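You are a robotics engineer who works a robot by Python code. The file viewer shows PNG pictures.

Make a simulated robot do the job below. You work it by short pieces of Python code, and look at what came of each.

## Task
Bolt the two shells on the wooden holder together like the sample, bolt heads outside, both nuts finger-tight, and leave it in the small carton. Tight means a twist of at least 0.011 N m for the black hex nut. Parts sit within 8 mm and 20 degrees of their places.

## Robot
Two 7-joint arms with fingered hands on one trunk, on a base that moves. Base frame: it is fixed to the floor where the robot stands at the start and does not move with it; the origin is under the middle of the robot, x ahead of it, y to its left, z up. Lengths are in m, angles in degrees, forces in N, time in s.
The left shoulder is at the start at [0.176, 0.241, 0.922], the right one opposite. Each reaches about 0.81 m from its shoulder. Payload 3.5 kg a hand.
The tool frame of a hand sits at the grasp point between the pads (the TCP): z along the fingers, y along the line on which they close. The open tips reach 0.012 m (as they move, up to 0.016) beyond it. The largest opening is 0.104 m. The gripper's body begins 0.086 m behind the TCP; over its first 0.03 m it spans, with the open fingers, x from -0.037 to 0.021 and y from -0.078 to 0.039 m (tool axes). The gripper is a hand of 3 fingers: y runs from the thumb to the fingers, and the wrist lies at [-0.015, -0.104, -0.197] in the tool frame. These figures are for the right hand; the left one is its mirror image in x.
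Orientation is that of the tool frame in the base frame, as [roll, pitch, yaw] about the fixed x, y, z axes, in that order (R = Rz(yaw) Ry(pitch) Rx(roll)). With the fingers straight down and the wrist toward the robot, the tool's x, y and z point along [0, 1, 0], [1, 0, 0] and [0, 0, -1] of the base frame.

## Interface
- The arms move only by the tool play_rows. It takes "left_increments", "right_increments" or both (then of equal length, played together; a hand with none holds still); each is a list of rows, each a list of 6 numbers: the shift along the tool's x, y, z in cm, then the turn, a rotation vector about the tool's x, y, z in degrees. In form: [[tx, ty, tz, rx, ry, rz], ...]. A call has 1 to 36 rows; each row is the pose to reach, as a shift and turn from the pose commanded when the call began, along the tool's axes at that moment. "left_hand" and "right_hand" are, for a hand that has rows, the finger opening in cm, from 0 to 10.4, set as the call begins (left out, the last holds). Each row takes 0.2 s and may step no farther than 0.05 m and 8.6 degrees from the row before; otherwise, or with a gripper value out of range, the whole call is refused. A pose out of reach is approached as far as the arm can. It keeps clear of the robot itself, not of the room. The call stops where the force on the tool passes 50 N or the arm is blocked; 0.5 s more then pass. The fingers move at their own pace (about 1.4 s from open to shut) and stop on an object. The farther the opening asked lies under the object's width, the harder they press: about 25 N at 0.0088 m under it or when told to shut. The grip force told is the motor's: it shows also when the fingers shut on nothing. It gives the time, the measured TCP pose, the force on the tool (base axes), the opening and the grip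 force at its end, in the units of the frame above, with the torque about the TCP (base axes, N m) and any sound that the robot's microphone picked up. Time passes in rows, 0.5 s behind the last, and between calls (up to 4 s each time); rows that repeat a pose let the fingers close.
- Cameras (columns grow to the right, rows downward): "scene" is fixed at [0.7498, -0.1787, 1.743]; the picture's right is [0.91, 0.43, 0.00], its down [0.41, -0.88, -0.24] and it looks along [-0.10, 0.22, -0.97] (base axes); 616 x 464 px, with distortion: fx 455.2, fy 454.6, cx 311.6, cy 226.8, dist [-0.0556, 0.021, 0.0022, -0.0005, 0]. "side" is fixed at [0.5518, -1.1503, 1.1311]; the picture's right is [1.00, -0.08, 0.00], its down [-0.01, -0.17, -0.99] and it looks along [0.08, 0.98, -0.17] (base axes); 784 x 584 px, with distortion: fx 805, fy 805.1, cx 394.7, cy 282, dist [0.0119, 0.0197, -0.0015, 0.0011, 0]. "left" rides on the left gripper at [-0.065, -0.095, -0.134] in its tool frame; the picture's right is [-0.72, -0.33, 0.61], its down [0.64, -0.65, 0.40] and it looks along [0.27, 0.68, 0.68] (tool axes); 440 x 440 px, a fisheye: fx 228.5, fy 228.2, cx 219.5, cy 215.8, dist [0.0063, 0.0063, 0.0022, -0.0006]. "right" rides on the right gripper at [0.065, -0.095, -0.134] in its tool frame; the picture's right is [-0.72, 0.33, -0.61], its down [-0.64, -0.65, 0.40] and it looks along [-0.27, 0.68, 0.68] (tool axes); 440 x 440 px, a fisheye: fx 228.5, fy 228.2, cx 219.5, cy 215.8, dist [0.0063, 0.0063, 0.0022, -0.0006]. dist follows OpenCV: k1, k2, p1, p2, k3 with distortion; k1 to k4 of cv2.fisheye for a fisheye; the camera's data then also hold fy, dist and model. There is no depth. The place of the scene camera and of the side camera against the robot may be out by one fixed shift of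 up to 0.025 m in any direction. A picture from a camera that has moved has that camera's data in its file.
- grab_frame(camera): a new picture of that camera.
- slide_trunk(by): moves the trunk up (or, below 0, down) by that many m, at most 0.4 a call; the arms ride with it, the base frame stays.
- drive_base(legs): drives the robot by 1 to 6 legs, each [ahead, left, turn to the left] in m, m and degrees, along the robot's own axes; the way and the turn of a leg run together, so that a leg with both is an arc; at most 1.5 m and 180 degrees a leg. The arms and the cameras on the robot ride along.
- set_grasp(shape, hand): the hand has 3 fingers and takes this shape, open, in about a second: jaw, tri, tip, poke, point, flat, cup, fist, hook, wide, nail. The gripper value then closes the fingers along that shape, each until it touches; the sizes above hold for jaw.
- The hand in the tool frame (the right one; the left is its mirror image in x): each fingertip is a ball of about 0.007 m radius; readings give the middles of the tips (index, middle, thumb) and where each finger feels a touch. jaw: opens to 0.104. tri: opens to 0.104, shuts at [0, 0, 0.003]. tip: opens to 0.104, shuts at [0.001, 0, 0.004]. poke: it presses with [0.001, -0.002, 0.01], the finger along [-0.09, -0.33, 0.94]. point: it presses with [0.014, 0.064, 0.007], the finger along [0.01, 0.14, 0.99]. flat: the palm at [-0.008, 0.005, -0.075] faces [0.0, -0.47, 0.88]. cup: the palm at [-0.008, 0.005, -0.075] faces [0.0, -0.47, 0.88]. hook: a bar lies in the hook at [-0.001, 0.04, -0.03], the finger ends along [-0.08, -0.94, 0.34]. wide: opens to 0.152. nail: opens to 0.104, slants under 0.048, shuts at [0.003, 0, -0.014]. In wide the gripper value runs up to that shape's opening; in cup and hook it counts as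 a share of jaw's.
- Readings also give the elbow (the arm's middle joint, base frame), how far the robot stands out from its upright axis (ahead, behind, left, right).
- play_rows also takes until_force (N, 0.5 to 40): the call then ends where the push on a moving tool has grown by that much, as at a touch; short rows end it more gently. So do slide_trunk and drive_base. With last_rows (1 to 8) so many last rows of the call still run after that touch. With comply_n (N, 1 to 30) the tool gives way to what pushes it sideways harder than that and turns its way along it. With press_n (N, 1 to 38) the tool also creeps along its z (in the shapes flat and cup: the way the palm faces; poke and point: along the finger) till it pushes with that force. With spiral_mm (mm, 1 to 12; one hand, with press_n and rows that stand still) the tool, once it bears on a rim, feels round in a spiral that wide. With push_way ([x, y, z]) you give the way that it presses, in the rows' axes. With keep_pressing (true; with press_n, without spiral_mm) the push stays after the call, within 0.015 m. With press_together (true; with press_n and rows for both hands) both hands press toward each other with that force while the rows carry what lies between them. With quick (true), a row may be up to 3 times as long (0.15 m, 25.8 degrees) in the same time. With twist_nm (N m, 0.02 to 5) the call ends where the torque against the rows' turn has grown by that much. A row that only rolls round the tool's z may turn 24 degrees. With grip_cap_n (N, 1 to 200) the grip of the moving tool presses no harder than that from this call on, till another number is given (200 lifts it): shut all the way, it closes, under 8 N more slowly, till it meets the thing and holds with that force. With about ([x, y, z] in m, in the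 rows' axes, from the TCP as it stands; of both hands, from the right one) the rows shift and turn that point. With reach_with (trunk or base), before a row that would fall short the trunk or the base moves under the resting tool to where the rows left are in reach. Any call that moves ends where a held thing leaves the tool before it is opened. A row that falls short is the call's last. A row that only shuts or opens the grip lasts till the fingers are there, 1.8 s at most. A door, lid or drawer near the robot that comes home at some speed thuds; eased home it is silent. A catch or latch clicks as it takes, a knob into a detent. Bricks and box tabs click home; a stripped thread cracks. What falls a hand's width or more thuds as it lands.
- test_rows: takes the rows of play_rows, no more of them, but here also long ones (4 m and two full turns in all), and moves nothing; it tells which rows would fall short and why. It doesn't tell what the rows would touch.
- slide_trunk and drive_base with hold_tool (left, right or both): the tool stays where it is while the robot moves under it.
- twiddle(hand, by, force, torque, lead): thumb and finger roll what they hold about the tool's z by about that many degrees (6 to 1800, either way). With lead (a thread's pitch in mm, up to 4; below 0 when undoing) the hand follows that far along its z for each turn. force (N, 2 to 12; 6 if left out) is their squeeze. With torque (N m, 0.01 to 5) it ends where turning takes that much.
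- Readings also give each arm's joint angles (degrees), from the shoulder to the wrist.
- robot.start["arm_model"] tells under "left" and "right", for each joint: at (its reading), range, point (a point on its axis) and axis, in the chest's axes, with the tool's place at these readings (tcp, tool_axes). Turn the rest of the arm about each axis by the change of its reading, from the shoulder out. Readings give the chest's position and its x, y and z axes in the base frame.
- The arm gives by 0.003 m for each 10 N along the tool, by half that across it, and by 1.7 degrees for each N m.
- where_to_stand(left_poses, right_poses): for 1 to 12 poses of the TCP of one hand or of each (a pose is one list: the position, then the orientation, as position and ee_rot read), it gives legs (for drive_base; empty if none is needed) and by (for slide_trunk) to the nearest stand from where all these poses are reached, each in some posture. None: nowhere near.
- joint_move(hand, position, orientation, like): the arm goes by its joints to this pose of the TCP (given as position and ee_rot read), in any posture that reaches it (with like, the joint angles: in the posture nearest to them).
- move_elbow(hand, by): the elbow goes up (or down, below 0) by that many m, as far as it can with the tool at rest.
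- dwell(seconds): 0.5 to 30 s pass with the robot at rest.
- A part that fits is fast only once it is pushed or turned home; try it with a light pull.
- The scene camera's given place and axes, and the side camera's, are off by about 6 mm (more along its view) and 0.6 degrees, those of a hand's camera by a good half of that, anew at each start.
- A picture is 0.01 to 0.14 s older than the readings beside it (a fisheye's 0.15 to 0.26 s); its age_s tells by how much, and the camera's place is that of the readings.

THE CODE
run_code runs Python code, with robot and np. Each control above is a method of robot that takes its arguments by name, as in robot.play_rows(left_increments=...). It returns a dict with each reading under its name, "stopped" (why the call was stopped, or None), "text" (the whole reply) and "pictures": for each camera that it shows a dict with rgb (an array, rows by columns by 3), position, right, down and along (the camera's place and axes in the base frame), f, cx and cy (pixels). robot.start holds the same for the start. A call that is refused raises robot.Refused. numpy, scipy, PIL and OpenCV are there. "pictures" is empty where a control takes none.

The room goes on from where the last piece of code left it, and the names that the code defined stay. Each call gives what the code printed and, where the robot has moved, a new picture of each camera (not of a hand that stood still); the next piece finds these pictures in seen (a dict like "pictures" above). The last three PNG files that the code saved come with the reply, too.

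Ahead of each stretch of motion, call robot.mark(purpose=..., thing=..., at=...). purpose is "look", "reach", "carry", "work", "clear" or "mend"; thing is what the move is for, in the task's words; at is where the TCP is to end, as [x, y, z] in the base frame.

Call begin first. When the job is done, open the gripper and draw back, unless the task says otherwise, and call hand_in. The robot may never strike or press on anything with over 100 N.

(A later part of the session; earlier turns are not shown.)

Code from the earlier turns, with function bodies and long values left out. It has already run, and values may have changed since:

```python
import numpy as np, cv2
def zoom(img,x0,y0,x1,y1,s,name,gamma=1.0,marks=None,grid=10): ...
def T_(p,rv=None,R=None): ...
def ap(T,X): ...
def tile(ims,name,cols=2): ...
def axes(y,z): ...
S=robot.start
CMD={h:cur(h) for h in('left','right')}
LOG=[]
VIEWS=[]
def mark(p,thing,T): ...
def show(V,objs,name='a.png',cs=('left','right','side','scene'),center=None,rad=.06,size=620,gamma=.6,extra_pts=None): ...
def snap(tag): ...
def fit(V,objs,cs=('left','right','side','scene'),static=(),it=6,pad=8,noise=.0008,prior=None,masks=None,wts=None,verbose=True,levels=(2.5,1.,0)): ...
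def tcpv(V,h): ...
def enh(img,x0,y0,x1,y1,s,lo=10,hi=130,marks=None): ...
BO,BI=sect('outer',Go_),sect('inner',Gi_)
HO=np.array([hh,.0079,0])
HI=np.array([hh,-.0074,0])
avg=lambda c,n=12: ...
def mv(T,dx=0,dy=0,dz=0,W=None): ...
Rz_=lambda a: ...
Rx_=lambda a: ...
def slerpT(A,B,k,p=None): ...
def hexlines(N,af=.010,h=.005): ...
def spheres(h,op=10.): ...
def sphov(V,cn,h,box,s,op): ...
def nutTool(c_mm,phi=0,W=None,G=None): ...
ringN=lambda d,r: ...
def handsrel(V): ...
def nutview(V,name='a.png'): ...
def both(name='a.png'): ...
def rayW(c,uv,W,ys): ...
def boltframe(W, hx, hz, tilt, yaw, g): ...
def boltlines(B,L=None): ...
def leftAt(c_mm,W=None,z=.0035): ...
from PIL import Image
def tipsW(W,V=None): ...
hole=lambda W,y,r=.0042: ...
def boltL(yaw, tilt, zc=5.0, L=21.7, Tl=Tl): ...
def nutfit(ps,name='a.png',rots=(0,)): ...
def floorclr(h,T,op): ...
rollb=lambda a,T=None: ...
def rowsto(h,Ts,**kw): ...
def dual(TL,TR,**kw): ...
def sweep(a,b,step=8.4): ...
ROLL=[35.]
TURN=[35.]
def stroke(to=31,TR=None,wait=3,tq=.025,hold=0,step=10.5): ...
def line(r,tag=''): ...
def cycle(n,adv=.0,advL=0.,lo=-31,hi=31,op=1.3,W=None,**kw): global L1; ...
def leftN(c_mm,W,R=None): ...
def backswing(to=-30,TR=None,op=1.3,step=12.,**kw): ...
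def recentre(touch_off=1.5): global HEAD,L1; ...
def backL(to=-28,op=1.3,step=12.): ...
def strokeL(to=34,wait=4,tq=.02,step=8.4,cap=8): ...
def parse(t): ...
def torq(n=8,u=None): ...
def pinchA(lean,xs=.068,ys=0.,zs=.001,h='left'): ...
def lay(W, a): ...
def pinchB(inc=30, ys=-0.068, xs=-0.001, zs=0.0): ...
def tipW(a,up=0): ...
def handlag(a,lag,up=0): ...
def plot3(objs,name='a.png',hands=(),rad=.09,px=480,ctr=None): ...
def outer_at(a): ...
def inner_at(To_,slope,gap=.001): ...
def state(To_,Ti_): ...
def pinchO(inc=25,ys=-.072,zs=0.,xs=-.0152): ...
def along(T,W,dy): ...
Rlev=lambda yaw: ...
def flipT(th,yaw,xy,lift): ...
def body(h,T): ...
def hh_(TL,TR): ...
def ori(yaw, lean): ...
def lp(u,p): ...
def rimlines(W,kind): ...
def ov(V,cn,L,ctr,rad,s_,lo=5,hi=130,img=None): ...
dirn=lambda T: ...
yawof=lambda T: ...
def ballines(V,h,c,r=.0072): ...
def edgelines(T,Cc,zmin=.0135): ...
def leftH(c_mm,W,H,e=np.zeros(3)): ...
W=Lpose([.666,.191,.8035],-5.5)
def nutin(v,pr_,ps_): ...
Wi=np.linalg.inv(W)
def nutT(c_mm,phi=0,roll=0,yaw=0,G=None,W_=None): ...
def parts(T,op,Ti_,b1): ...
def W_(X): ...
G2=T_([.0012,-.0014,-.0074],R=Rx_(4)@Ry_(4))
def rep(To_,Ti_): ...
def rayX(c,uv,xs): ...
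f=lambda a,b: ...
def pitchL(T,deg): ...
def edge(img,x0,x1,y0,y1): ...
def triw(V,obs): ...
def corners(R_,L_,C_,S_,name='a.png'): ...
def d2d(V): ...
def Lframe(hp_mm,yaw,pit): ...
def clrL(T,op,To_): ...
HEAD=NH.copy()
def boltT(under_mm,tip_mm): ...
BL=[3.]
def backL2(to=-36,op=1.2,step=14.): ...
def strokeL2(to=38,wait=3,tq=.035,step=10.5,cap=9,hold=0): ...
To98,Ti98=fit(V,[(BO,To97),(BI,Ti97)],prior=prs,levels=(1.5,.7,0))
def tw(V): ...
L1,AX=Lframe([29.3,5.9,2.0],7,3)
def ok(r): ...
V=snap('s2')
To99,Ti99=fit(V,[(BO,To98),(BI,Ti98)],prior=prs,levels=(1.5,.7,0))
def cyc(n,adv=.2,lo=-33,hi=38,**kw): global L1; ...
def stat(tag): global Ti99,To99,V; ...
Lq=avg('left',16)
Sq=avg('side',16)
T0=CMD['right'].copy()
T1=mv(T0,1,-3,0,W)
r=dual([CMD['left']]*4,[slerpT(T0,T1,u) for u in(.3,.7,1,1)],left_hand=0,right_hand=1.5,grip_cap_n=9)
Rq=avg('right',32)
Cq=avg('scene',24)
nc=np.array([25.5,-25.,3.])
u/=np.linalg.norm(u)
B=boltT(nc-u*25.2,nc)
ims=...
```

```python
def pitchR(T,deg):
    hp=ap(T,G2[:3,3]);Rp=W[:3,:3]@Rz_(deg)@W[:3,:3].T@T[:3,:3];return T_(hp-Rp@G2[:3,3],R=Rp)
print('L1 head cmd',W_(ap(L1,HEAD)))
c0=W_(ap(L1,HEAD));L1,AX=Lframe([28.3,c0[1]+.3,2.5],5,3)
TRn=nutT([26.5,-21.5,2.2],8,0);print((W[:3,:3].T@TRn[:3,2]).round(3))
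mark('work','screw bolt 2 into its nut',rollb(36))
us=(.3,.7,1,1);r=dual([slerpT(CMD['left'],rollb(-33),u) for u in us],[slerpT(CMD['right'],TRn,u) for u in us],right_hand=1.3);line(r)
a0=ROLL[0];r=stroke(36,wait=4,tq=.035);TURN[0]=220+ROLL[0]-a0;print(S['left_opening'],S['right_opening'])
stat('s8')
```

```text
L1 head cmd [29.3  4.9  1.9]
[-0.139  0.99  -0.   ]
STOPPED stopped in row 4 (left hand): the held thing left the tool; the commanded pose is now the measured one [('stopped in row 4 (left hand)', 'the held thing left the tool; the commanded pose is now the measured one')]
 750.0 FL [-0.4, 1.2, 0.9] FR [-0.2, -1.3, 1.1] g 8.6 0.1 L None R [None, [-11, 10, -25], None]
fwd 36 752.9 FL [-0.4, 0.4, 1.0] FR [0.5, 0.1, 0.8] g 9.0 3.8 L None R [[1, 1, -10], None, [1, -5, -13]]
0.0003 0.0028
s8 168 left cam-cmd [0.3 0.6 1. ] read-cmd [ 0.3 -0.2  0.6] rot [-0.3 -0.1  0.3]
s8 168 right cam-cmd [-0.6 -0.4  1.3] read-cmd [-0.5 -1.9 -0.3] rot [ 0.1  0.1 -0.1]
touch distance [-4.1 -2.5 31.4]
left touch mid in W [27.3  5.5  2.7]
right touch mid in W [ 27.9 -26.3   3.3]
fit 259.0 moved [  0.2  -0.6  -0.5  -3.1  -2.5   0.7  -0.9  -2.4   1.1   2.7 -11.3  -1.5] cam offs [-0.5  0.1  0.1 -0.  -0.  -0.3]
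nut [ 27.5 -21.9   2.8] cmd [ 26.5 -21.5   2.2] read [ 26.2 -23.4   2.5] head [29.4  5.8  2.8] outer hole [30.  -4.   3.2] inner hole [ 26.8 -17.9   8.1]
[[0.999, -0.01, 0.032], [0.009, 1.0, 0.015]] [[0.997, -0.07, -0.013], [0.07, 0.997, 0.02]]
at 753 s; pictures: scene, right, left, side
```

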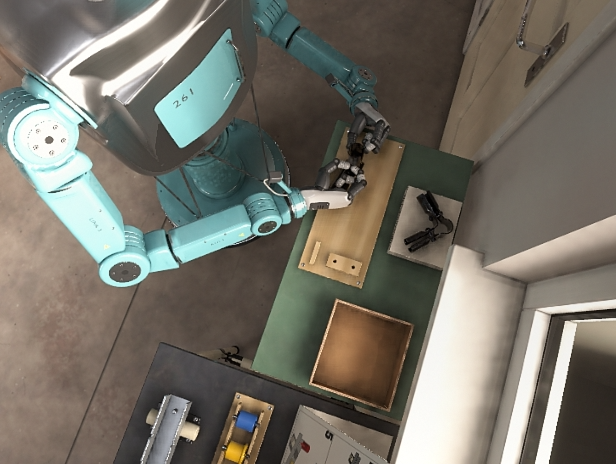

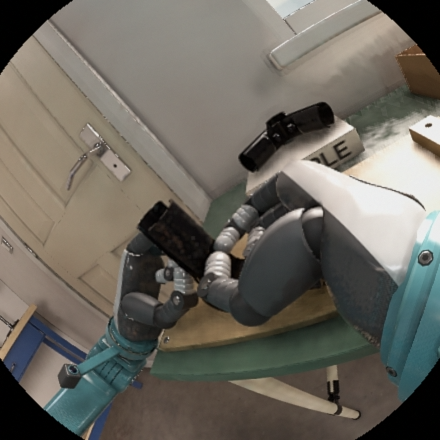

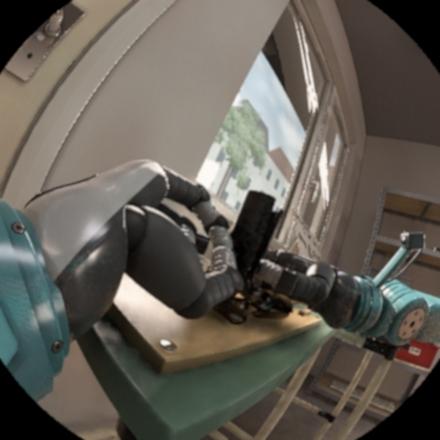

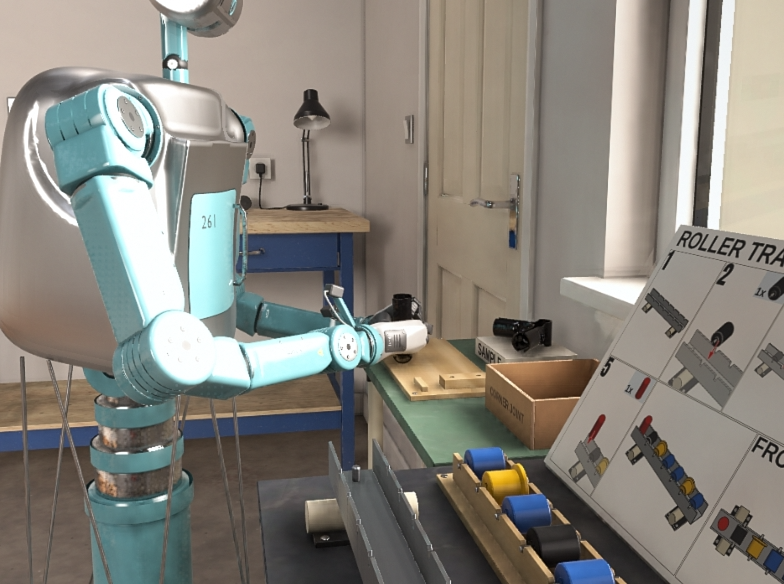

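```python
for i in(48,52,54,63,64,68,69,71,73,75,81,82,163,165,168):
    s=VIEWS[i]['S'];print(i,VIEWS[i]['tag'],s['right_opening'],s['right_grip_force'],s.get('right_touch'),(np.array(s['right_fingertips'])[[0,2]]*1000).round(1).tolist())
show(V,[ap(To99,BO),ap(Ti99,BI)],'b.png',center=ap(W,np.array([.04,-.015,0])),rad=.06)
Rq=avg('right',32);Cq=avg('scene',24);Lq=avg('left',24)
tile([enh(Rq,190,230,260,300,9,3,140),enh(Cq,333,150,368,185,18,3,150),enh(Lq,215,235,305,325,7,3,140)],'a.png',3)
```

```text
48 roll 2 0.0038 6.5 [[0.0028, 0.0039, -0.0074], None, [0.0016, -0.0074, -0.0071]] [[4.2, 7.8, -14.2], [2.8, -11.7, -15.2]]
52 nut regripped 0.0133 4.7 [[0.0066, 0.0093, -0.007], None, [0.003, -0.0096, -0.0096]] [[3.0, 12.9, -13.4], [3.0, -14.9, -15.8]]
54 nut regripped 2 0.0056 7.0 [[0.0018, 0.0041, -0.0093], None, [0.0018, -0.0065, -0.0087]] [[2.9, 9.6, -14.7], [3.0, -12.0, -15.6]]
63 regrip head 0.0052 7.0 [[0.0016, 0.0031, -0.0084], None, [0.0016, -0.007, -0.0091]] [[3.8, 8.2, -14.4], [3.0, -12.3, -15.1]]
64 before twiddle R 0.0051 7.3 [[0.0016, 0.0029, -0.0087], None, [0.0025, -0.0068, -0.0082]] [[3.8, 8.2, -14.4], [3.0, -12.3, -15.1]]
68 tw2 0.0147 0.1 [[0.0053, 0.0056, -0.0122], None, [0.0025, -0.0065, -0.0135]] [[6.8, 13.8, -14.4], [-1.2, -14.0, -15.9]]
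69 squared 0.0063 4.9 [[0.002, 0.0039, -0.0108], None, [0.0044, -0.0067, -0.0128]] [[4.2, 8.8, -12.8], [2.0, -11.4, -15.9]]
71 ratchet 13 0.0048 5.4 [[0.0029, 0.0033, -0.0098], None, [0.0031, -0.007, -0.0109]] [[4.0, 7.8, -12.3], [2.6, -11.3, -15.4]]
73 head slipped 0.0048 7.0 [[0.0045, 0.0029, -0.0077], None, [0.0075, -0.0066, -0.0084]] [[4.2, 7.9, -13.7], [2.5, -12.1, -14.8]]
75 thumb on edge 0.0056 7.1 [[0.0037, 0.004, -0.0093], None, [0.0022, -0.0054, -0.0093]] [[2.7, 8.8, -14.1], [2.2, -11.7, -15.9]]
81 twist stop 0.0036 7.3 [[0.0014, 0.0028, -0.0114], None, [0.0009, -0.0066, -0.0132]] [[3.6, 7.0, -14.0], [2.7, -11.5, -14.9]]
82 left open 0.0056 2.9 [[0.0041, 0.0034, -0.0124], None, [0.0026, -0.0072, -0.0129]] [[3.0, 8.4, -14.2], [2.7, -13.3, -15.1]]
163 regrip n2 0.0057 9.4 [[-0.0012, 0.0046, -0.0099], None, [-0.0007, -0.007, -0.0087]] [[2.5, 9.1, -13.7], [2.2, -12.4, -14.4]]
165 s2 0.0034 9.8 [[0.0001, 0.0045, -0.0081], None, [0.0, -0.0075, -0.0083]] [[3.5, 8.1, -13.0], [2.2, -12.4, -14.4]]
168 s8 0.0028 3.8 [[0.0007, 0.0013, -0.0105], None, [0.0007, -0.0053, -0.013]] [[4.6, 7.6, -14.5], [2.8, -9.9, -16.1]]
at 753 s; pictures: b.png, a.png
```

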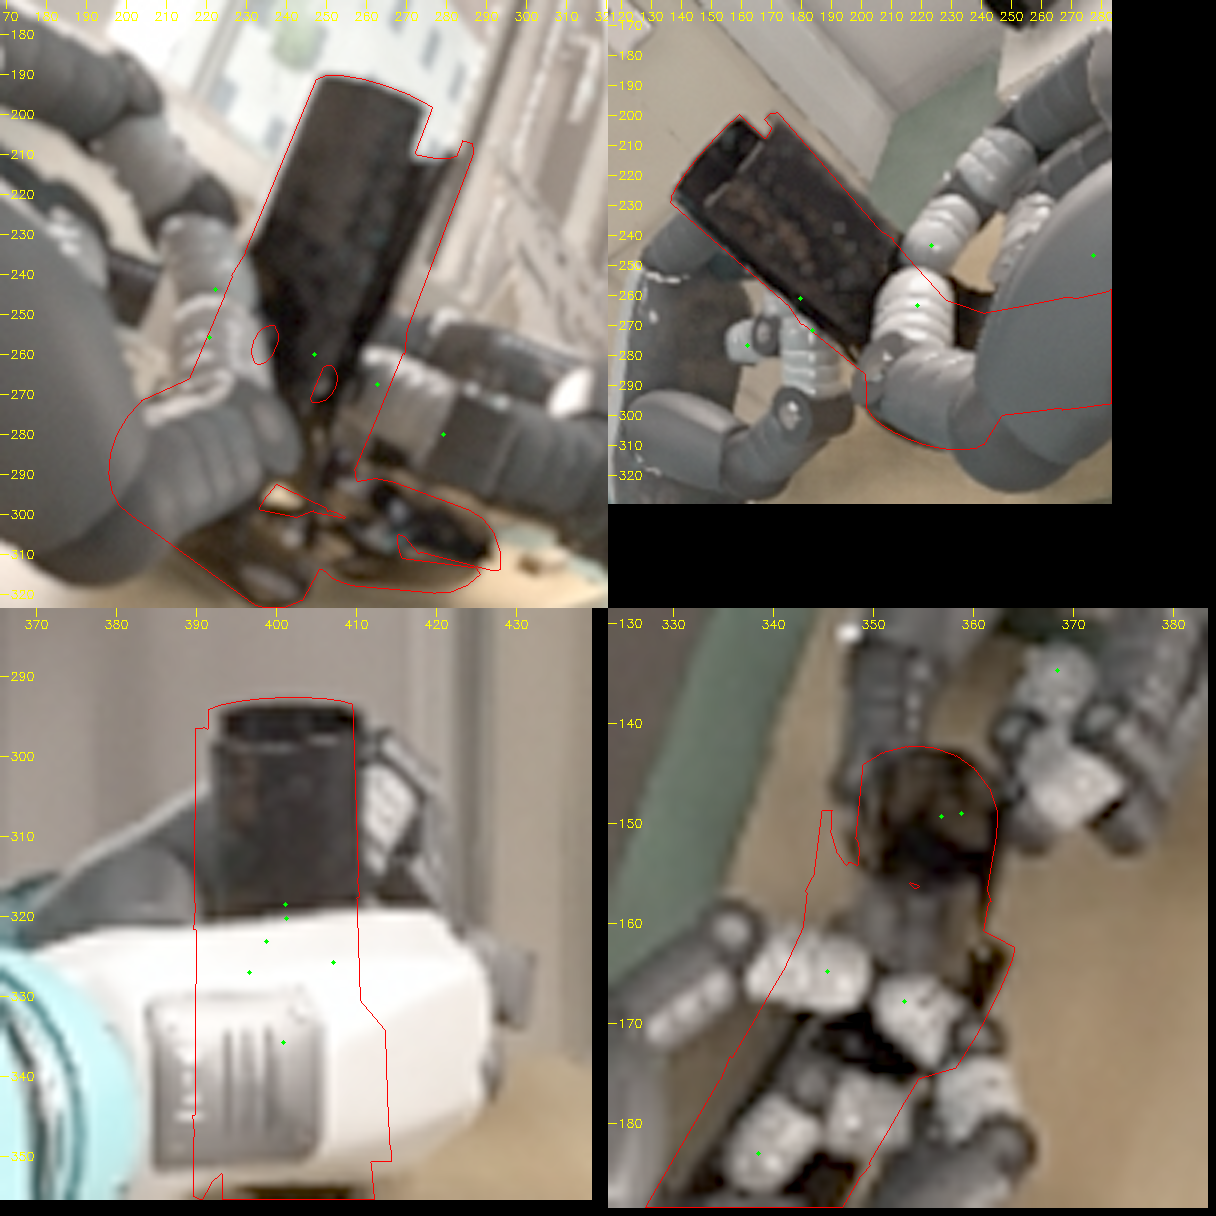

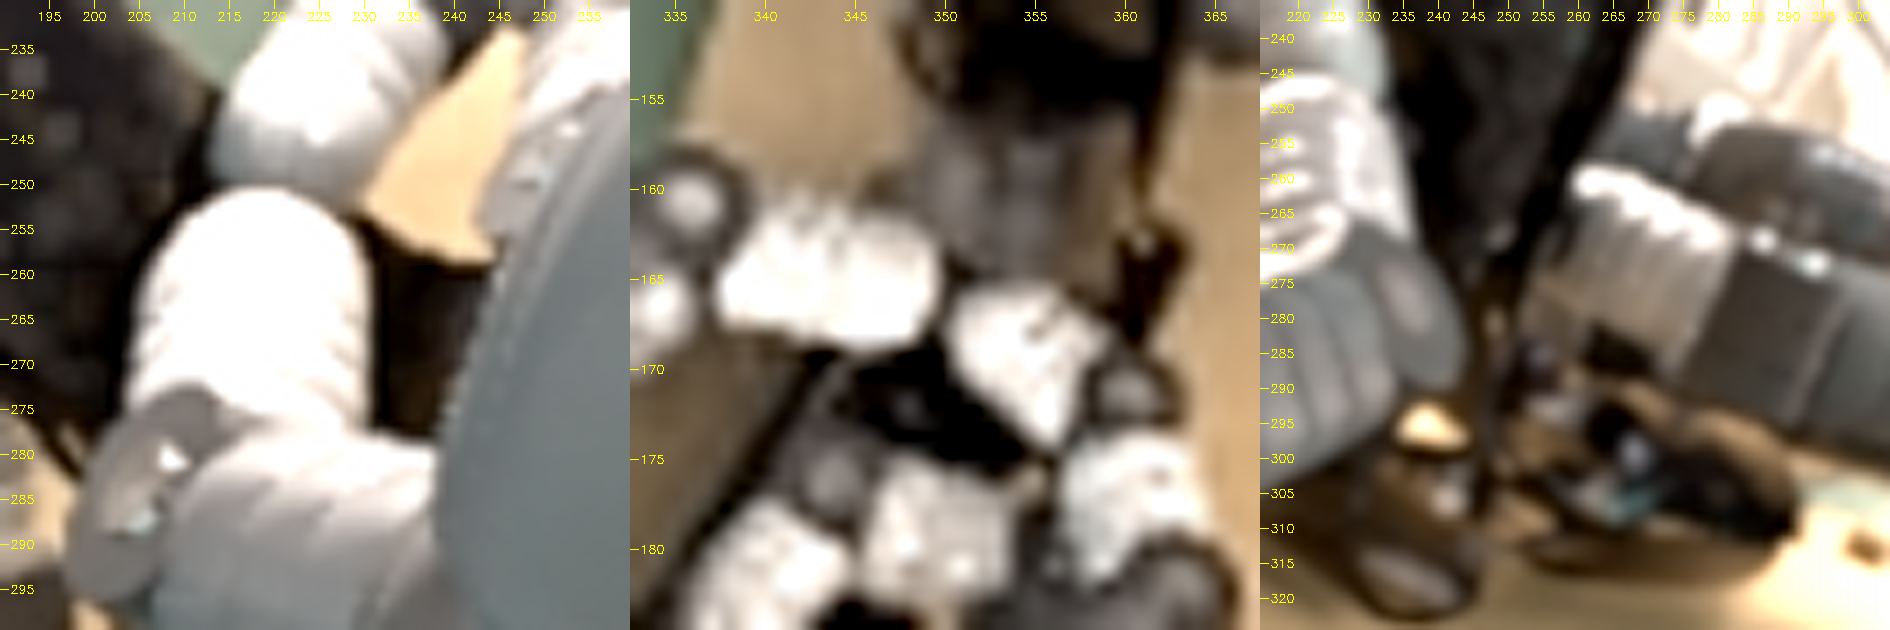

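```python
CMD['left']=rollb(36) if np.linalg.norm(CMD['left'][:3,3]-rollb(36)[:3,3])<.004 else CMD['left']
L1,AX=Lframe([29.3,.8,2.0],2,3);BL[0]=1.
A=sweep(36,-31,12);n=len(A);Tl0=CMD['left'].copy()
TL=[Tl0]+[mv(rollb(a),BL[0]*(k+1)/n,4.4*(1-(k+1)/n),0,W) for k,a in enumerate(A)]
T0=CMD['right'].copy();T1=mv(T0,-3.6,.3,.5,W)
TR=[T0]+[slerpT(T0,T1,min(1,(k+1)/3)) for k in range(n)]
mark('mend','grip nut 2 and bolt head anew',T1)
r=dual(TL,TR,left_hand=1.25,right_hand=1.35,quick=True);ROLL[0]=-31;line(r,'back')
V=snap('both open');rep(To99,Ti99)
Rq=avg('right',24);Cq=avg('scene',24);Lq=avg('left',24)
nc=np.array([23.8,-26.5,3.3]);u=nc-np.array([30,-4,3.2]);u/=np.linalg.norm(u);B=boltT(nc-u*25.6,nc)
ims=ov(V,'right',boltlines(B,23.1),ap(W,nc/1000),24,10,3,200,img=Rq)+ov(V,'scene',boltlines(B,23.1),ap(W,nc/1000),16,15,3,120,img=Cq)+ov(V,'left',boltlines(B,23.1),B[:3,3],24,10,3,80,img=Lq)
tile(ims,'a.png',2)
```

```text
back 755.9 FL [-1.0, 0.2, 0.1] FR [0.4, -0.6, -0.3] g 0.1 0.2 L [None, None, [-7, -13, -8]] R [[4, 7, -11], None, None]
both open 169 left cam-cmd [-0.4 -0.9 -1.5] read-cmd [-0.7 -0.1 -0.7] rot [ 0.1 -0.1  0.1]
both open 169 right cam-cmd [-0.6 -1.   1.4] read-cmd [-0.3 -1.3  1.1] rot [ 0.1  0.1 -0.1]
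nut [ 24.3 -22.2   3.2] cmd [ 22.9 -21.2   2.7] read [ 24.  -22.5   2.8] head [28.8 -0.2  2.3] outer hole [30.  -4.   3.2] inner hole [ 26.8 -17.9   8.1]
at 756 s; pictures: scene, right, left, side, a.png
```

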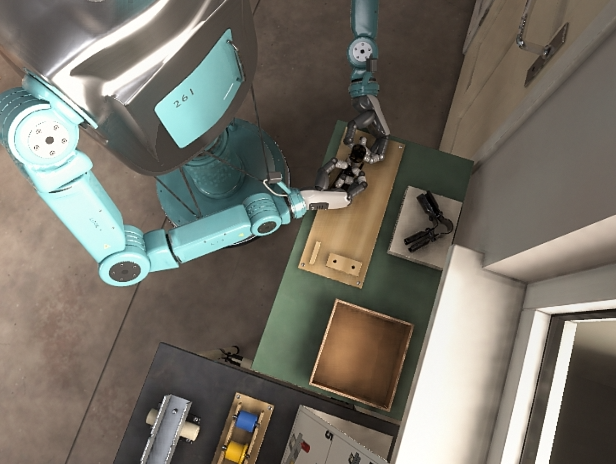

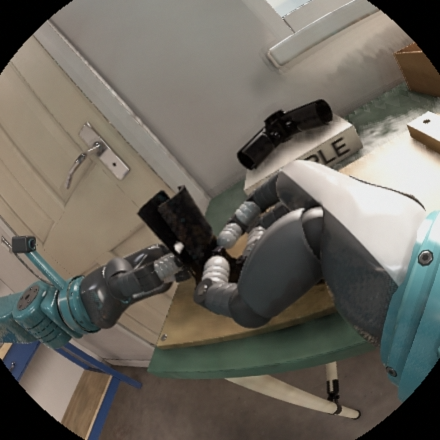

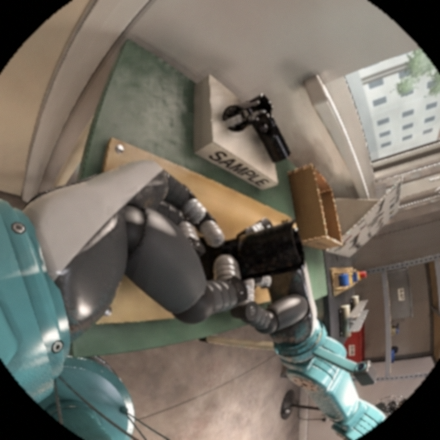

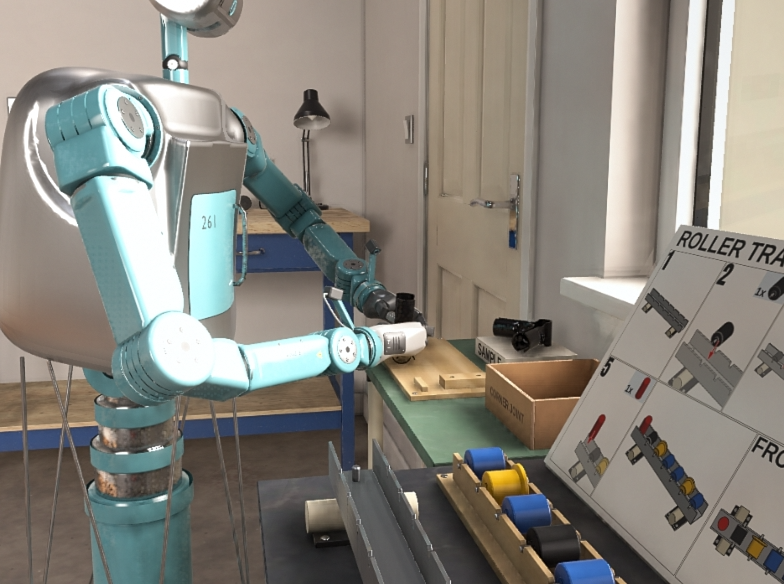

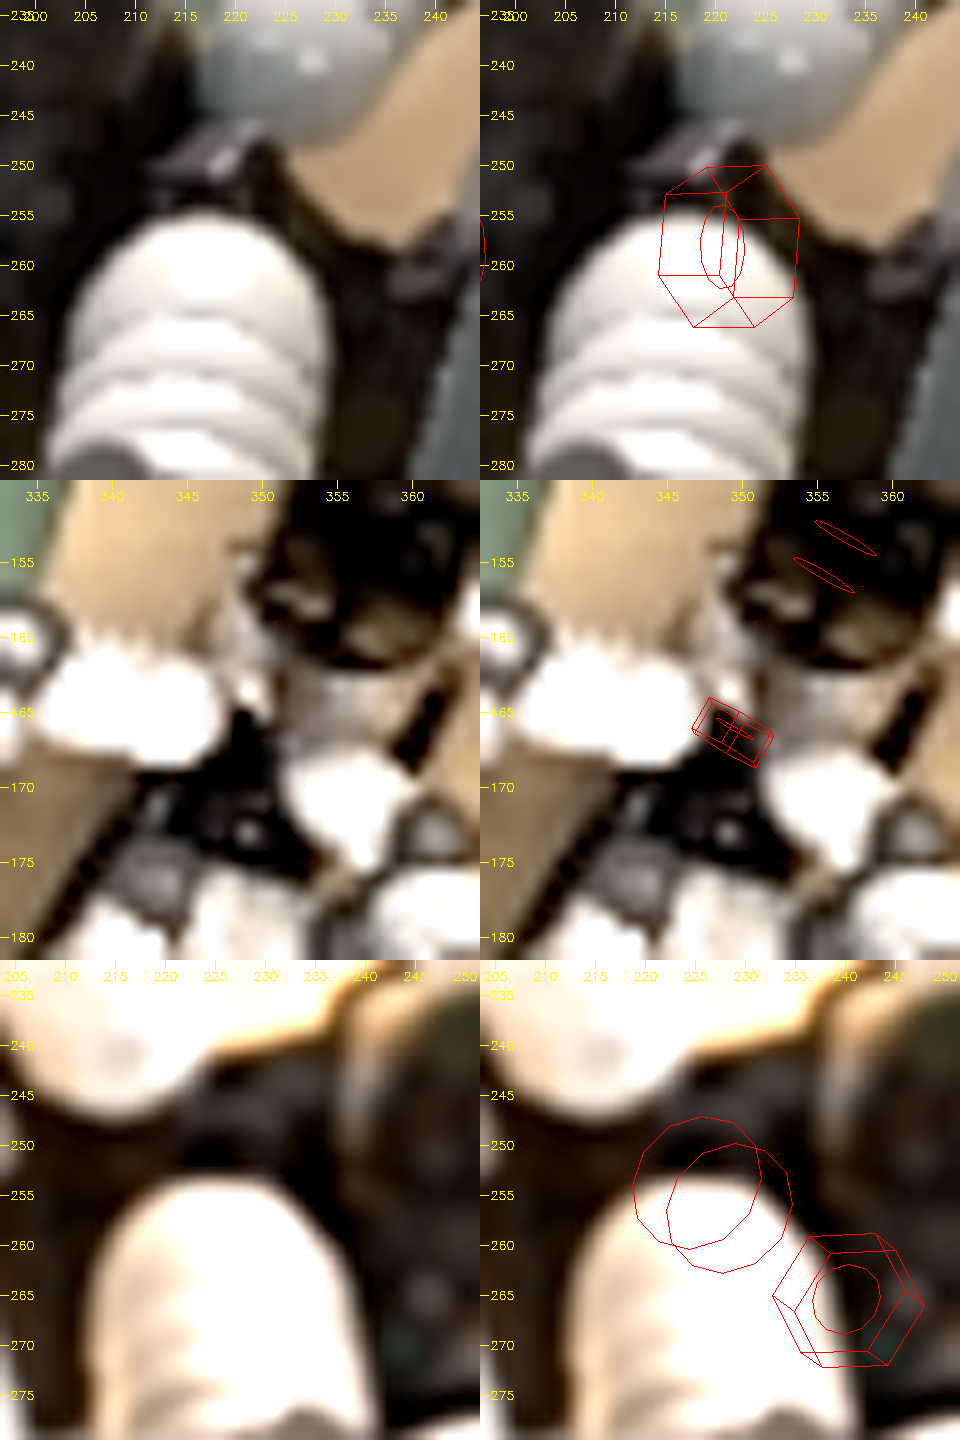

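```python
T0=mv(CMD['right'],1.,0,-1.,W);T1=mv(T0,3.5,0,0,W)
r=rowsto('right',[T0]*4+[slerpT(T0,T1,u) for u in(.4,.8,1)],right_hand=0,grip_cap_n=9);line(r);print(S['right_opening'],S['right_fingertips'])
V=snap('right deep');tw(V);rep(To99,Ti99)
Lq=avg('left',24);Image.fromarray(enh(Lq,202,230,250,278,14,3,70)).save('a.png')
```

```text
t 757.8
  + left_touch : [[-0.007, 0.0091, -0.0068], None, None]
  + right_touch : [[0.0022, 0.0044, -0.0076], None, [0.0013, -0.0085, -0.0093]]
  + right joints allow a turn about the tool's z of : [190.0, -100.0]
 757.8 FL [0.5, 0.9, -1.3] FR [-0.9, -1.7, -2.5] g 0.0 3.9 L [[-7, 9, -7], None, None] R [[2, 4, -8], None, [1, -8, -9]]
0.0059 [[0.0034, 0.0087, -0.0134], [-0.0092, -0.0044, -0.056], [0.0019, -0.0132, -0.0153]]
right deep 170 left cam-cmd [ 0.3  0.7 -0.9] read-cmd [-0.1  0.   0.4] rot [ 0.1 -0.   0.2]
right deep 170 right cam-cmd [-1.4 -1.4  0.5] read-cmd [-0.4 -1.3 -0.7] rot [ 0.1  0.1 -0.1]
right touch mid in W [ 28.6 -23.7   3.6]
nut [ 27.9 -22.7   3. ] cmd [ 27.4 -21.2   1.7] read [ 26.7 -22.5   1.9] head [29.4  1.5  1.8] outer hole [30.  -4.   3.2] inner hole [ 26.8 -17.9   8.1]
at 758 s; pictures: scene, right, side, a.png
```

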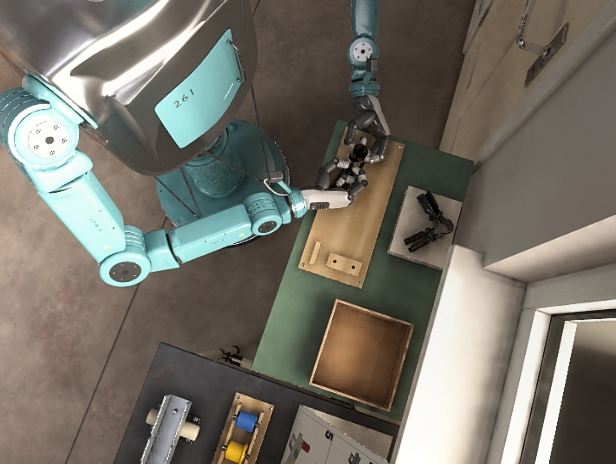

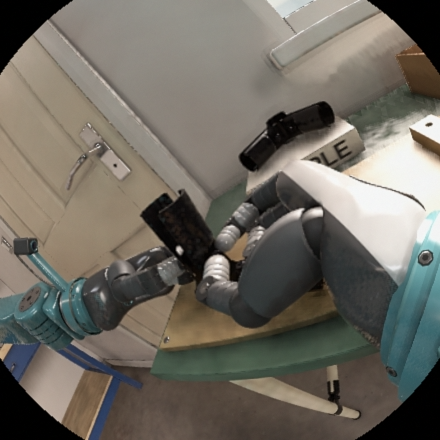

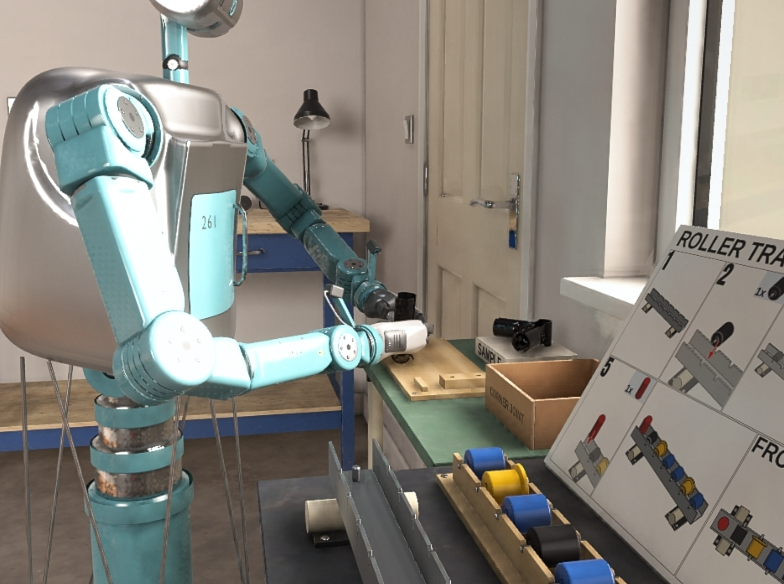

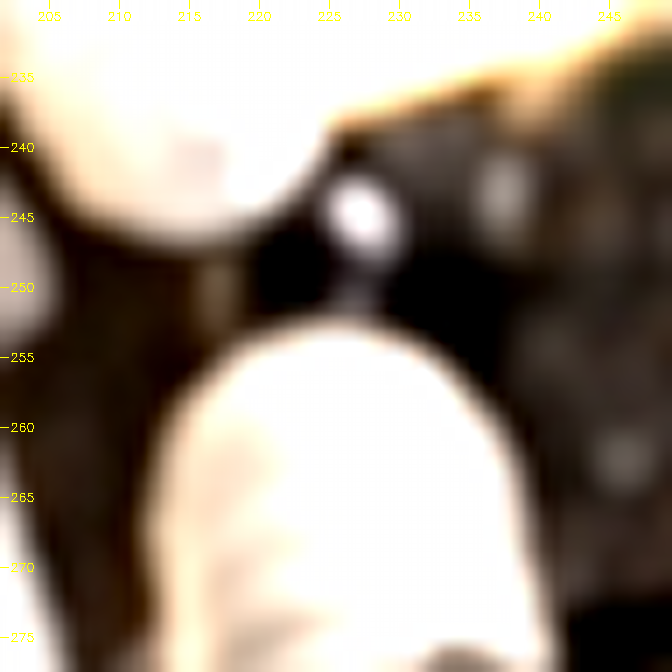

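```python
prl=[0.08,0.03,0.03,0.03,0.03,0.3, 0.03,0.02,0.02,0.03,0.03,0.1]
Ti0=To99@T_([-.002,.002,0],R=np.eye(3))
To100,Ti100=fit(V,[(BO,To99),(BI,Ti0)],prior=prl,levels=(2.5,1.5,.7,0))
rep(To100,Ti100);print((Wi@To100)[:3,:2].T.round(3).tolist(),(Wi@Ti100)[:3,:2].T.round(3).tolist())
show(V,[ap(To100,BO),ap(Ti100,BI)],'b.png',center=ap(W,np.array([.04,-.015,0])),rad=.06)
TLv=tcpv(V,'left');TRv=tcpv(V,'right')
print('L index touch',W_(ap(TLv,np.array(S['left_touch'][0]))),'R touches',W_(ap(TRv,np.array([S['right_touch'][0],S['right_touch'][2]]))))
print(clrL(TLv,12.5,To100),parts(TRv,5.9,Ti100,ap(Ti100,[.016,-.0287,0])))
```

```text
fit 252.3 moved [ 1.6 -0.3 -1.7 -2.5  3.6 -1.  -2.4  3.6  1.8 -6.  13.2 -0.4] cam offs [ 0.   0.  -0.3 -0.4  0.1 -0.6]
nut [ 27.3 -22.6   3.4] cmd [ 27.4 -21.2   1.7] read [ 26.7 -22.5   1.9] head [29.1  1.6  1.8] outer hole [32.1 -4.6 -0.5] inner hole [ 25.3 -13.9   1.4]
[[0.999, -0.03, -0.039], [0.029, 0.999, -0.035]] [[0.973, -0.03, -0.229], [0.006, 0.994, -0.105]]
L index touch [ 28.4   1.1 -10.3] R touches [[ 28.3 -22.7  -2.4]
 [ 27.6 -24.5  10.5]]
[4.9, 3.3, 14.0] [3.3, 7.7, 3.0, 6.4]
at 758 s; pictures: b.png
```

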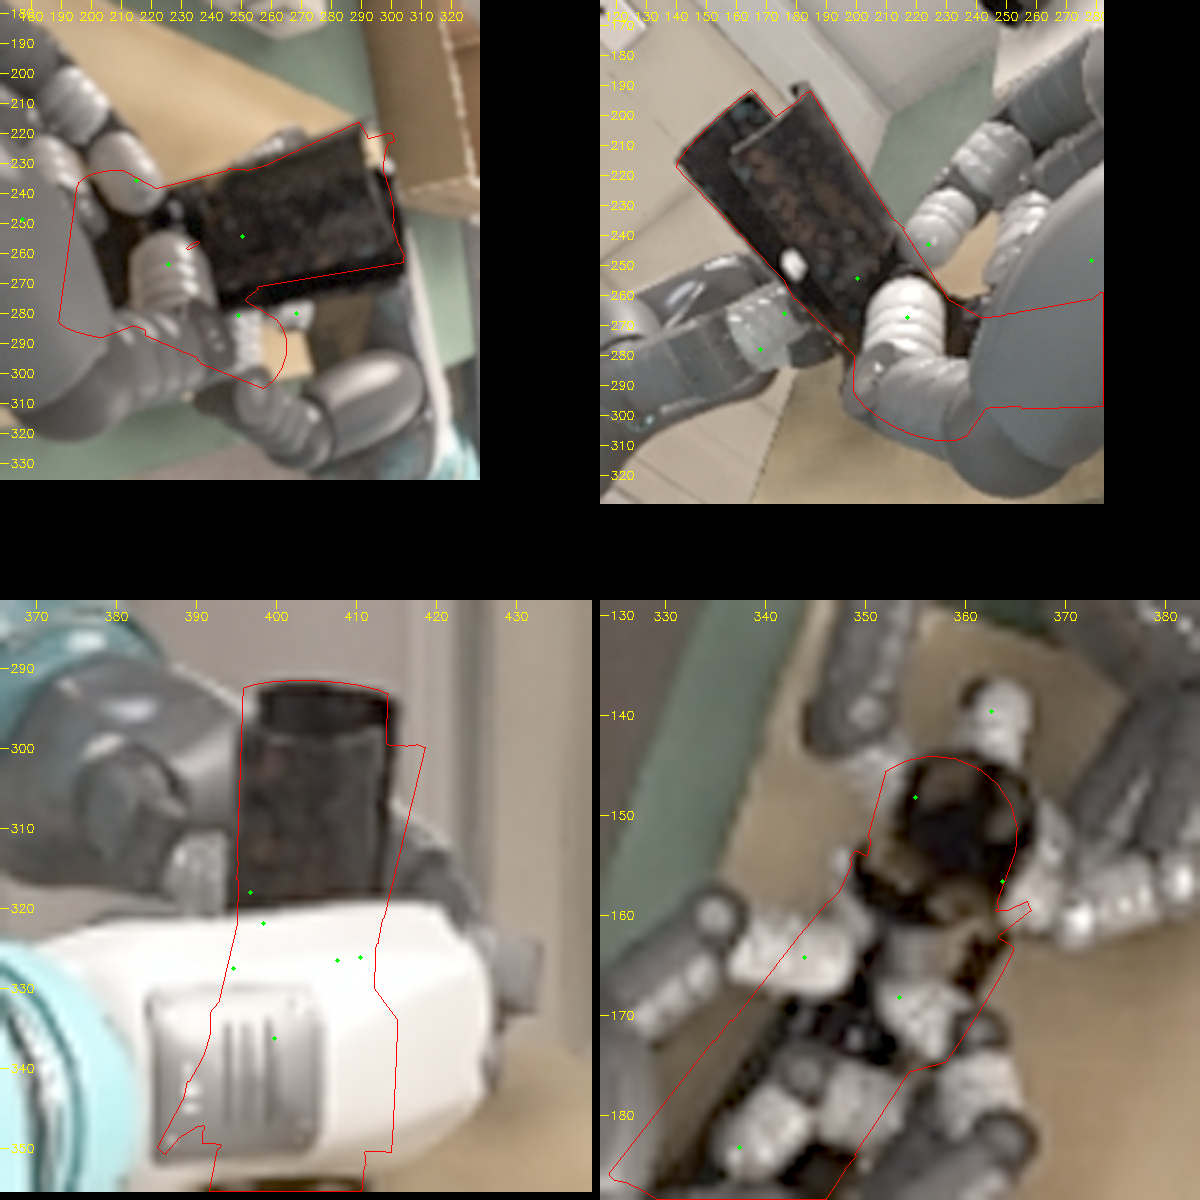

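```python
TLn=mv(CMD['left'],0,0,-1.5,W);TRn=mv(CMD['right'],0,0,-1.5,W)
r=dual([slerpT(CMD['left'],TLn,u) for u in(.5,1,1,1,1)],[slerpT(CMD['right'],TRn,u) for u in(.5,1,1,1,1)],left_hand=0,right_hand=0,grip_cap_n=9);line(r);print(S['left_opening'],S['right_opening'])
V=snap('both shut');tw(V);d2d(V);rep(To100,Ti100)
```

```text
759.6 FL [-0.15, 0.02, -0.17] FR [0.18, 0.07, -0.71] g 9.2 4.1 L [[-5, 3, -14], None, [-4, -5, -16]] R [[2, 4, -8], None, [1, -8, -9]]
0.0057 0.0065
both shut 171 left cam-cmd [-0.3 -0.3  0. ] read-cmd [ 0.3  0.6 -0.1] rot [0.1 0.1 0.2]
both shut 171 right cam-cmd [-0.3 -0.8  2. ] read-cmd [-1.1 -1.9  1. ] rot [ 0.   0.1 -0.2]
left touch mid in W [32.8  7.8 -1.3]
right touch mid in W [ 29.9 -23.    1.1]
touch distance [ 2.6 -1.4 30.8]
nut [ 29.4 -22.    0.4] cmd [ 27.4 -21.2   0.2] read [ 28.4 -23.2   1.2] head [30.3  0.5  0.7] outer hole [32.1 -4.6 -0.5] inner hole [ 25.3 -13.9   1.4]
at 760 s; pictures: scene, left, side
```

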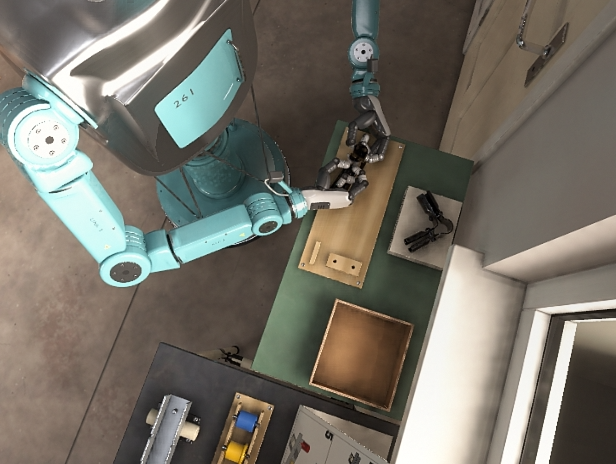

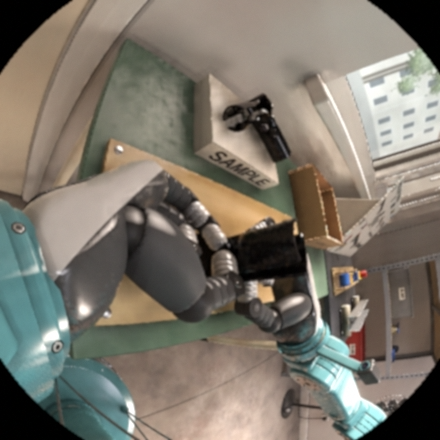

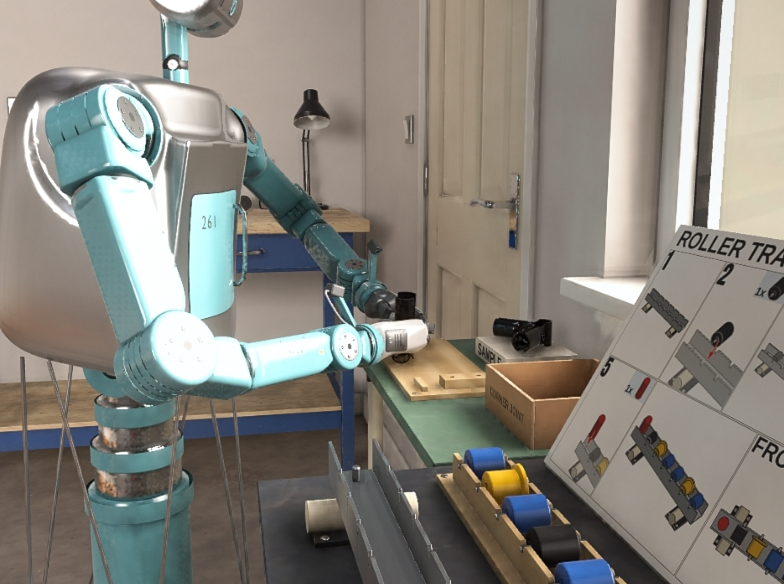

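```python
HEAD=np.array([-.0043,-.0012,-.015])
def Lframe2(hp_mm,yaw,pit):
    R0=W[:3,:3]@axes([0,0,-1],[0,-1,0]);R=W[:3,:3]@Rx_(yaw)@Rz_(-pit)@W[:3,:3].T@R0
    T=T_(ap(W,np.array(hp_mm)/1000)-R@HEAD,R=R);ax=R.T@(W[:3,:3]@Rx_(yaw)@Rz_(-1)@np.array([0,-1.,0]));return T,ax
print('now',W_(ap(CMD['left'],HEAD)))
h0=W_(ap(CMD['left'],HEAD));L1,AX=Lframe2([h0[0]-2.5,h0[1],h0[2]+1],1,3)
def good(r):
    if r['stopped']:return False
    tl=r.get('left_touch');tr=r.get('right_touch')
    if not tl or tl[0] is None or tl[2] is None or S['left_opening']<.003:print('left lost');return False
    if not tr or tr[0] is None or tr[2] is None or S['right_opening']<.003:print('right lost');return False
    return True
def cyc2(n,adv=.1,advL=.09,lo=-30,hi=36,op=1.3,**kw):
    global L1
    for k in range(n):
        if ROLL[0]>lo+10:
            L1=T_(L1[:3,3]+L1[:3,:3]@AX*advL/1000,R=L1[:3,:3])
            r=backswing(lo,mv(CMD['right'],0,adv,0,W),op,step=14)
            tl=r.get('left_touch')
            if r['stopped'] or not tl or tl[0] is None or tl[2] is None:print('left lost');return r
        a0=ROLL[0];r=stroke(hi,**kw);TURN[0]+=ROLL[0]-a0;print('    openings',S['left_opening'],S['right_opening'],'turn',round(TURN[0]))
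        if not good(r):break
    return r
TURN[0]=220
mark('work','screw bolt 2 into its nut',rollb(36))
r=stroke(36,wait=0,tq=.04);TURN[0]+=67;print(S['left_opening'],S['right_opening'])
if good(r):r=cyc2(2,tq=.04)
To99,Ti99=To100,To100@T_([-.002,.003,0],R=np.eye(3));stat('s10')
```

```text
now [32.9  8.3 -1.3]
fwd 36 761.8 FL [0.5, 0.4, 0.5] FR [0.0, -0.4, -0.5] g 4.0 3.6 L [None, None, [2, -30, -12]] R [[1, 3, -8], None, [2, -7, -8]]
0.0001 0.006
left lost
s10 172 left cam-cmd [ 0.4  2.  -1.5] read-cmd [ 0.3  1.  -0.8] rot [-0.3 -0.1  0.3]
s10 172 right cam-cmd [-0.5 -1.1  1.8] read-cmd [-1.4 -2.2  0.7] rot [ 0.1  0.1 -0.2]
no touch
right touch mid in W [ 29.6 -23.1   1.2]
fit 287.1 moved [ 1.1  2.1  0.7  4.5 -5.3 -0.9 -4.8 -4.1  4.7  7.3  5.3 -0.6] cam offs [ 0.2 -0.1  0.5 -0.3  0.1 -2.3]
nut [ 26.9 -22.4   0.8] cmd [ 27.4 -21.2   0.2] read [ 28.1 -23.5   1.4] head [29.3 10.2 -0.7] outer hole [33.6 -2.8  3.6] inner hole [ 25.3 -20.8   6.8]
[[0.997, -0.048, 0.067], [0.045, 0.997, 0.055]] [[0.989, -0.037, -0.145], [0.053, 0.993, 0.11]]
at 762 s; pictures: scene, left, side
```

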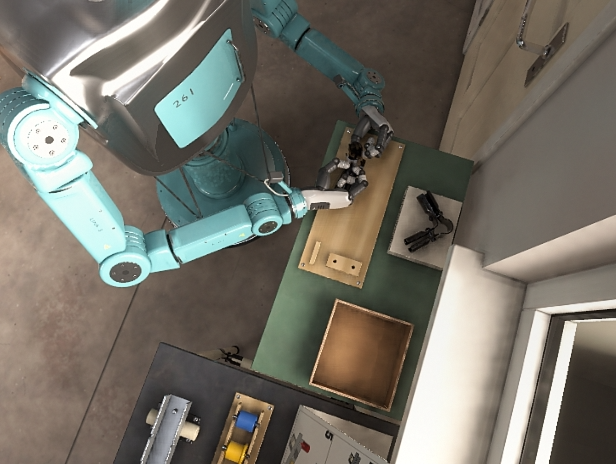

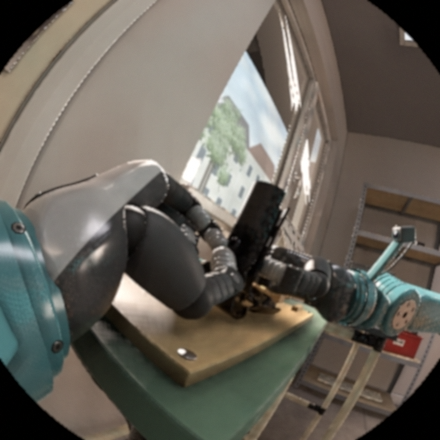

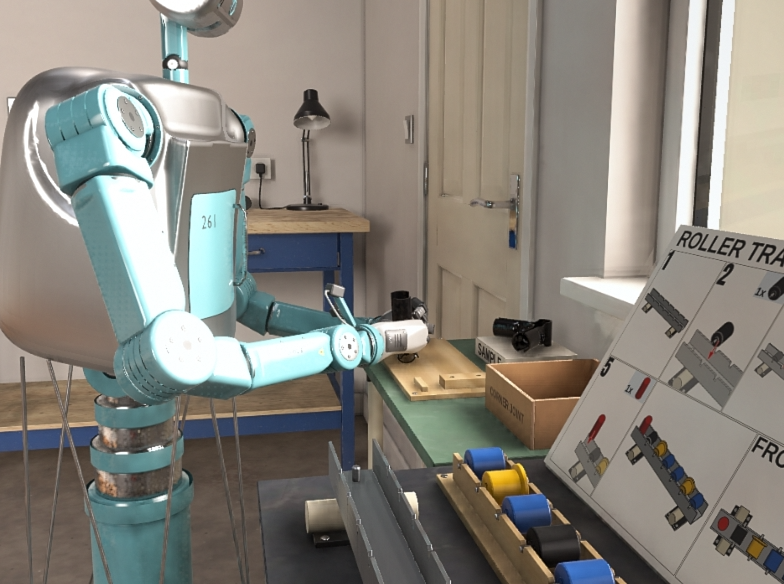

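```python
best=None
for dz in(0,3):
  for pit in(3,9):
    V[('n','left')]=np.zeros(3);V[('n','right')]=np.zeros(3)
    To0=mv(To98,0,-3,-3,W);To0=T_(ap(To0,HO)-W[:3,:3]@Rx_(3)@HO,R=W[:3,:3]@Rx_(3))
    Ri=W[:3,:3]@Rz_(-pit);Ti0=T_(ap(W,np.array([.028,-.017,dz/1000]))-Ri@HI,R=Ri)
    a,b=fit(V,[(BO,To0),(BI,Ti0)],prior=prl,levels=(2.5,1.5,.7,0))
    print(W_(ap(a,HO)),W_(ap(b,HI)),(Wi@a)[:3,:2].T.round(3).tolist(),(Wi@b)[:3,:2].T.round(3).tolist())
To101,Ti101=a,b
show(V,[ap(To101,BO),ap(Ti101,BI)],'b.png',center=ap(W,np.array([.04,-.015,0])),rad=.06)
Lq=avg('left',24);Image.fromarray(enh(Lq,205,220,275,290,12,3,110)).save('a.png')
```

```text
fit 234.2 moved [ 3.3  2.1 -0.1 -0.4 -3.7 -2.5 -2.  -1.6 -0.2  7.3 -0.7 -4.1] cam offs [ 0.3 -0.1  0.7 -0.3  0.1 -2.2]
[33.8 -2.5  3.6] [ 27.2 -19.2   2.2] [[0.996, -0.053, 0.071], [0.05, 0.998, 0.046]] [[0.991, -0.135, 0.008], [0.133, 0.98, 0.146]]
fit 229.6 moved [ 3.2  2.1 -0.2  0.1 -3.6 -2.5 -0.5 -0.2  3.1  4.   1.3 -1.2] cam offs [ 0.2  0.   0.5 -0.4  0.1 -2.2]
[33.6 -2.5  3.6] [ 27.8 -17.4   4.2] [[0.996, -0.054, 0.07], [0.05, 0.997, 0.056]] [[0.983, -0.179, -0.027], [0.181, 0.98, 0.08]]
fit 235.3 moved [ 3.2  2.2 -0.1 -0.3 -3.6 -2.5 -2.1 -1.3 -3.2  7.7 -0.4 -4.3] cam offs [ 0.2  0.   0.6 -0.4  0.1 -2.2]
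[33.7 -2.4  3.6] [ 27.2 -19.    2.3] [[0.996, -0.054, 0.069], [0.05, 0.998, 0.049]] [[0.99, -0.138, 0.0], [0.136, 0.979, 0.154]]
fit 231.1 moved [ 3.2  2.1 -0.3  0.2 -3.6 -2.5 -0.5 -0.5 -0.1  4.1  1.2 -1.1] cam offs [ 0.2 -0.1  0.6 -0.3  0.1 -2.2]
[33.7 -2.5  3.6] [ 27.8 -17.6   4.1] [[0.996, -0.055, 0.07], [0.051, 0.997, 0.058]] [[0.984, -0.177, -0.025], [0.178, 0.981, 0.082]]
at 762 s; pictures: b.png, a.png
```

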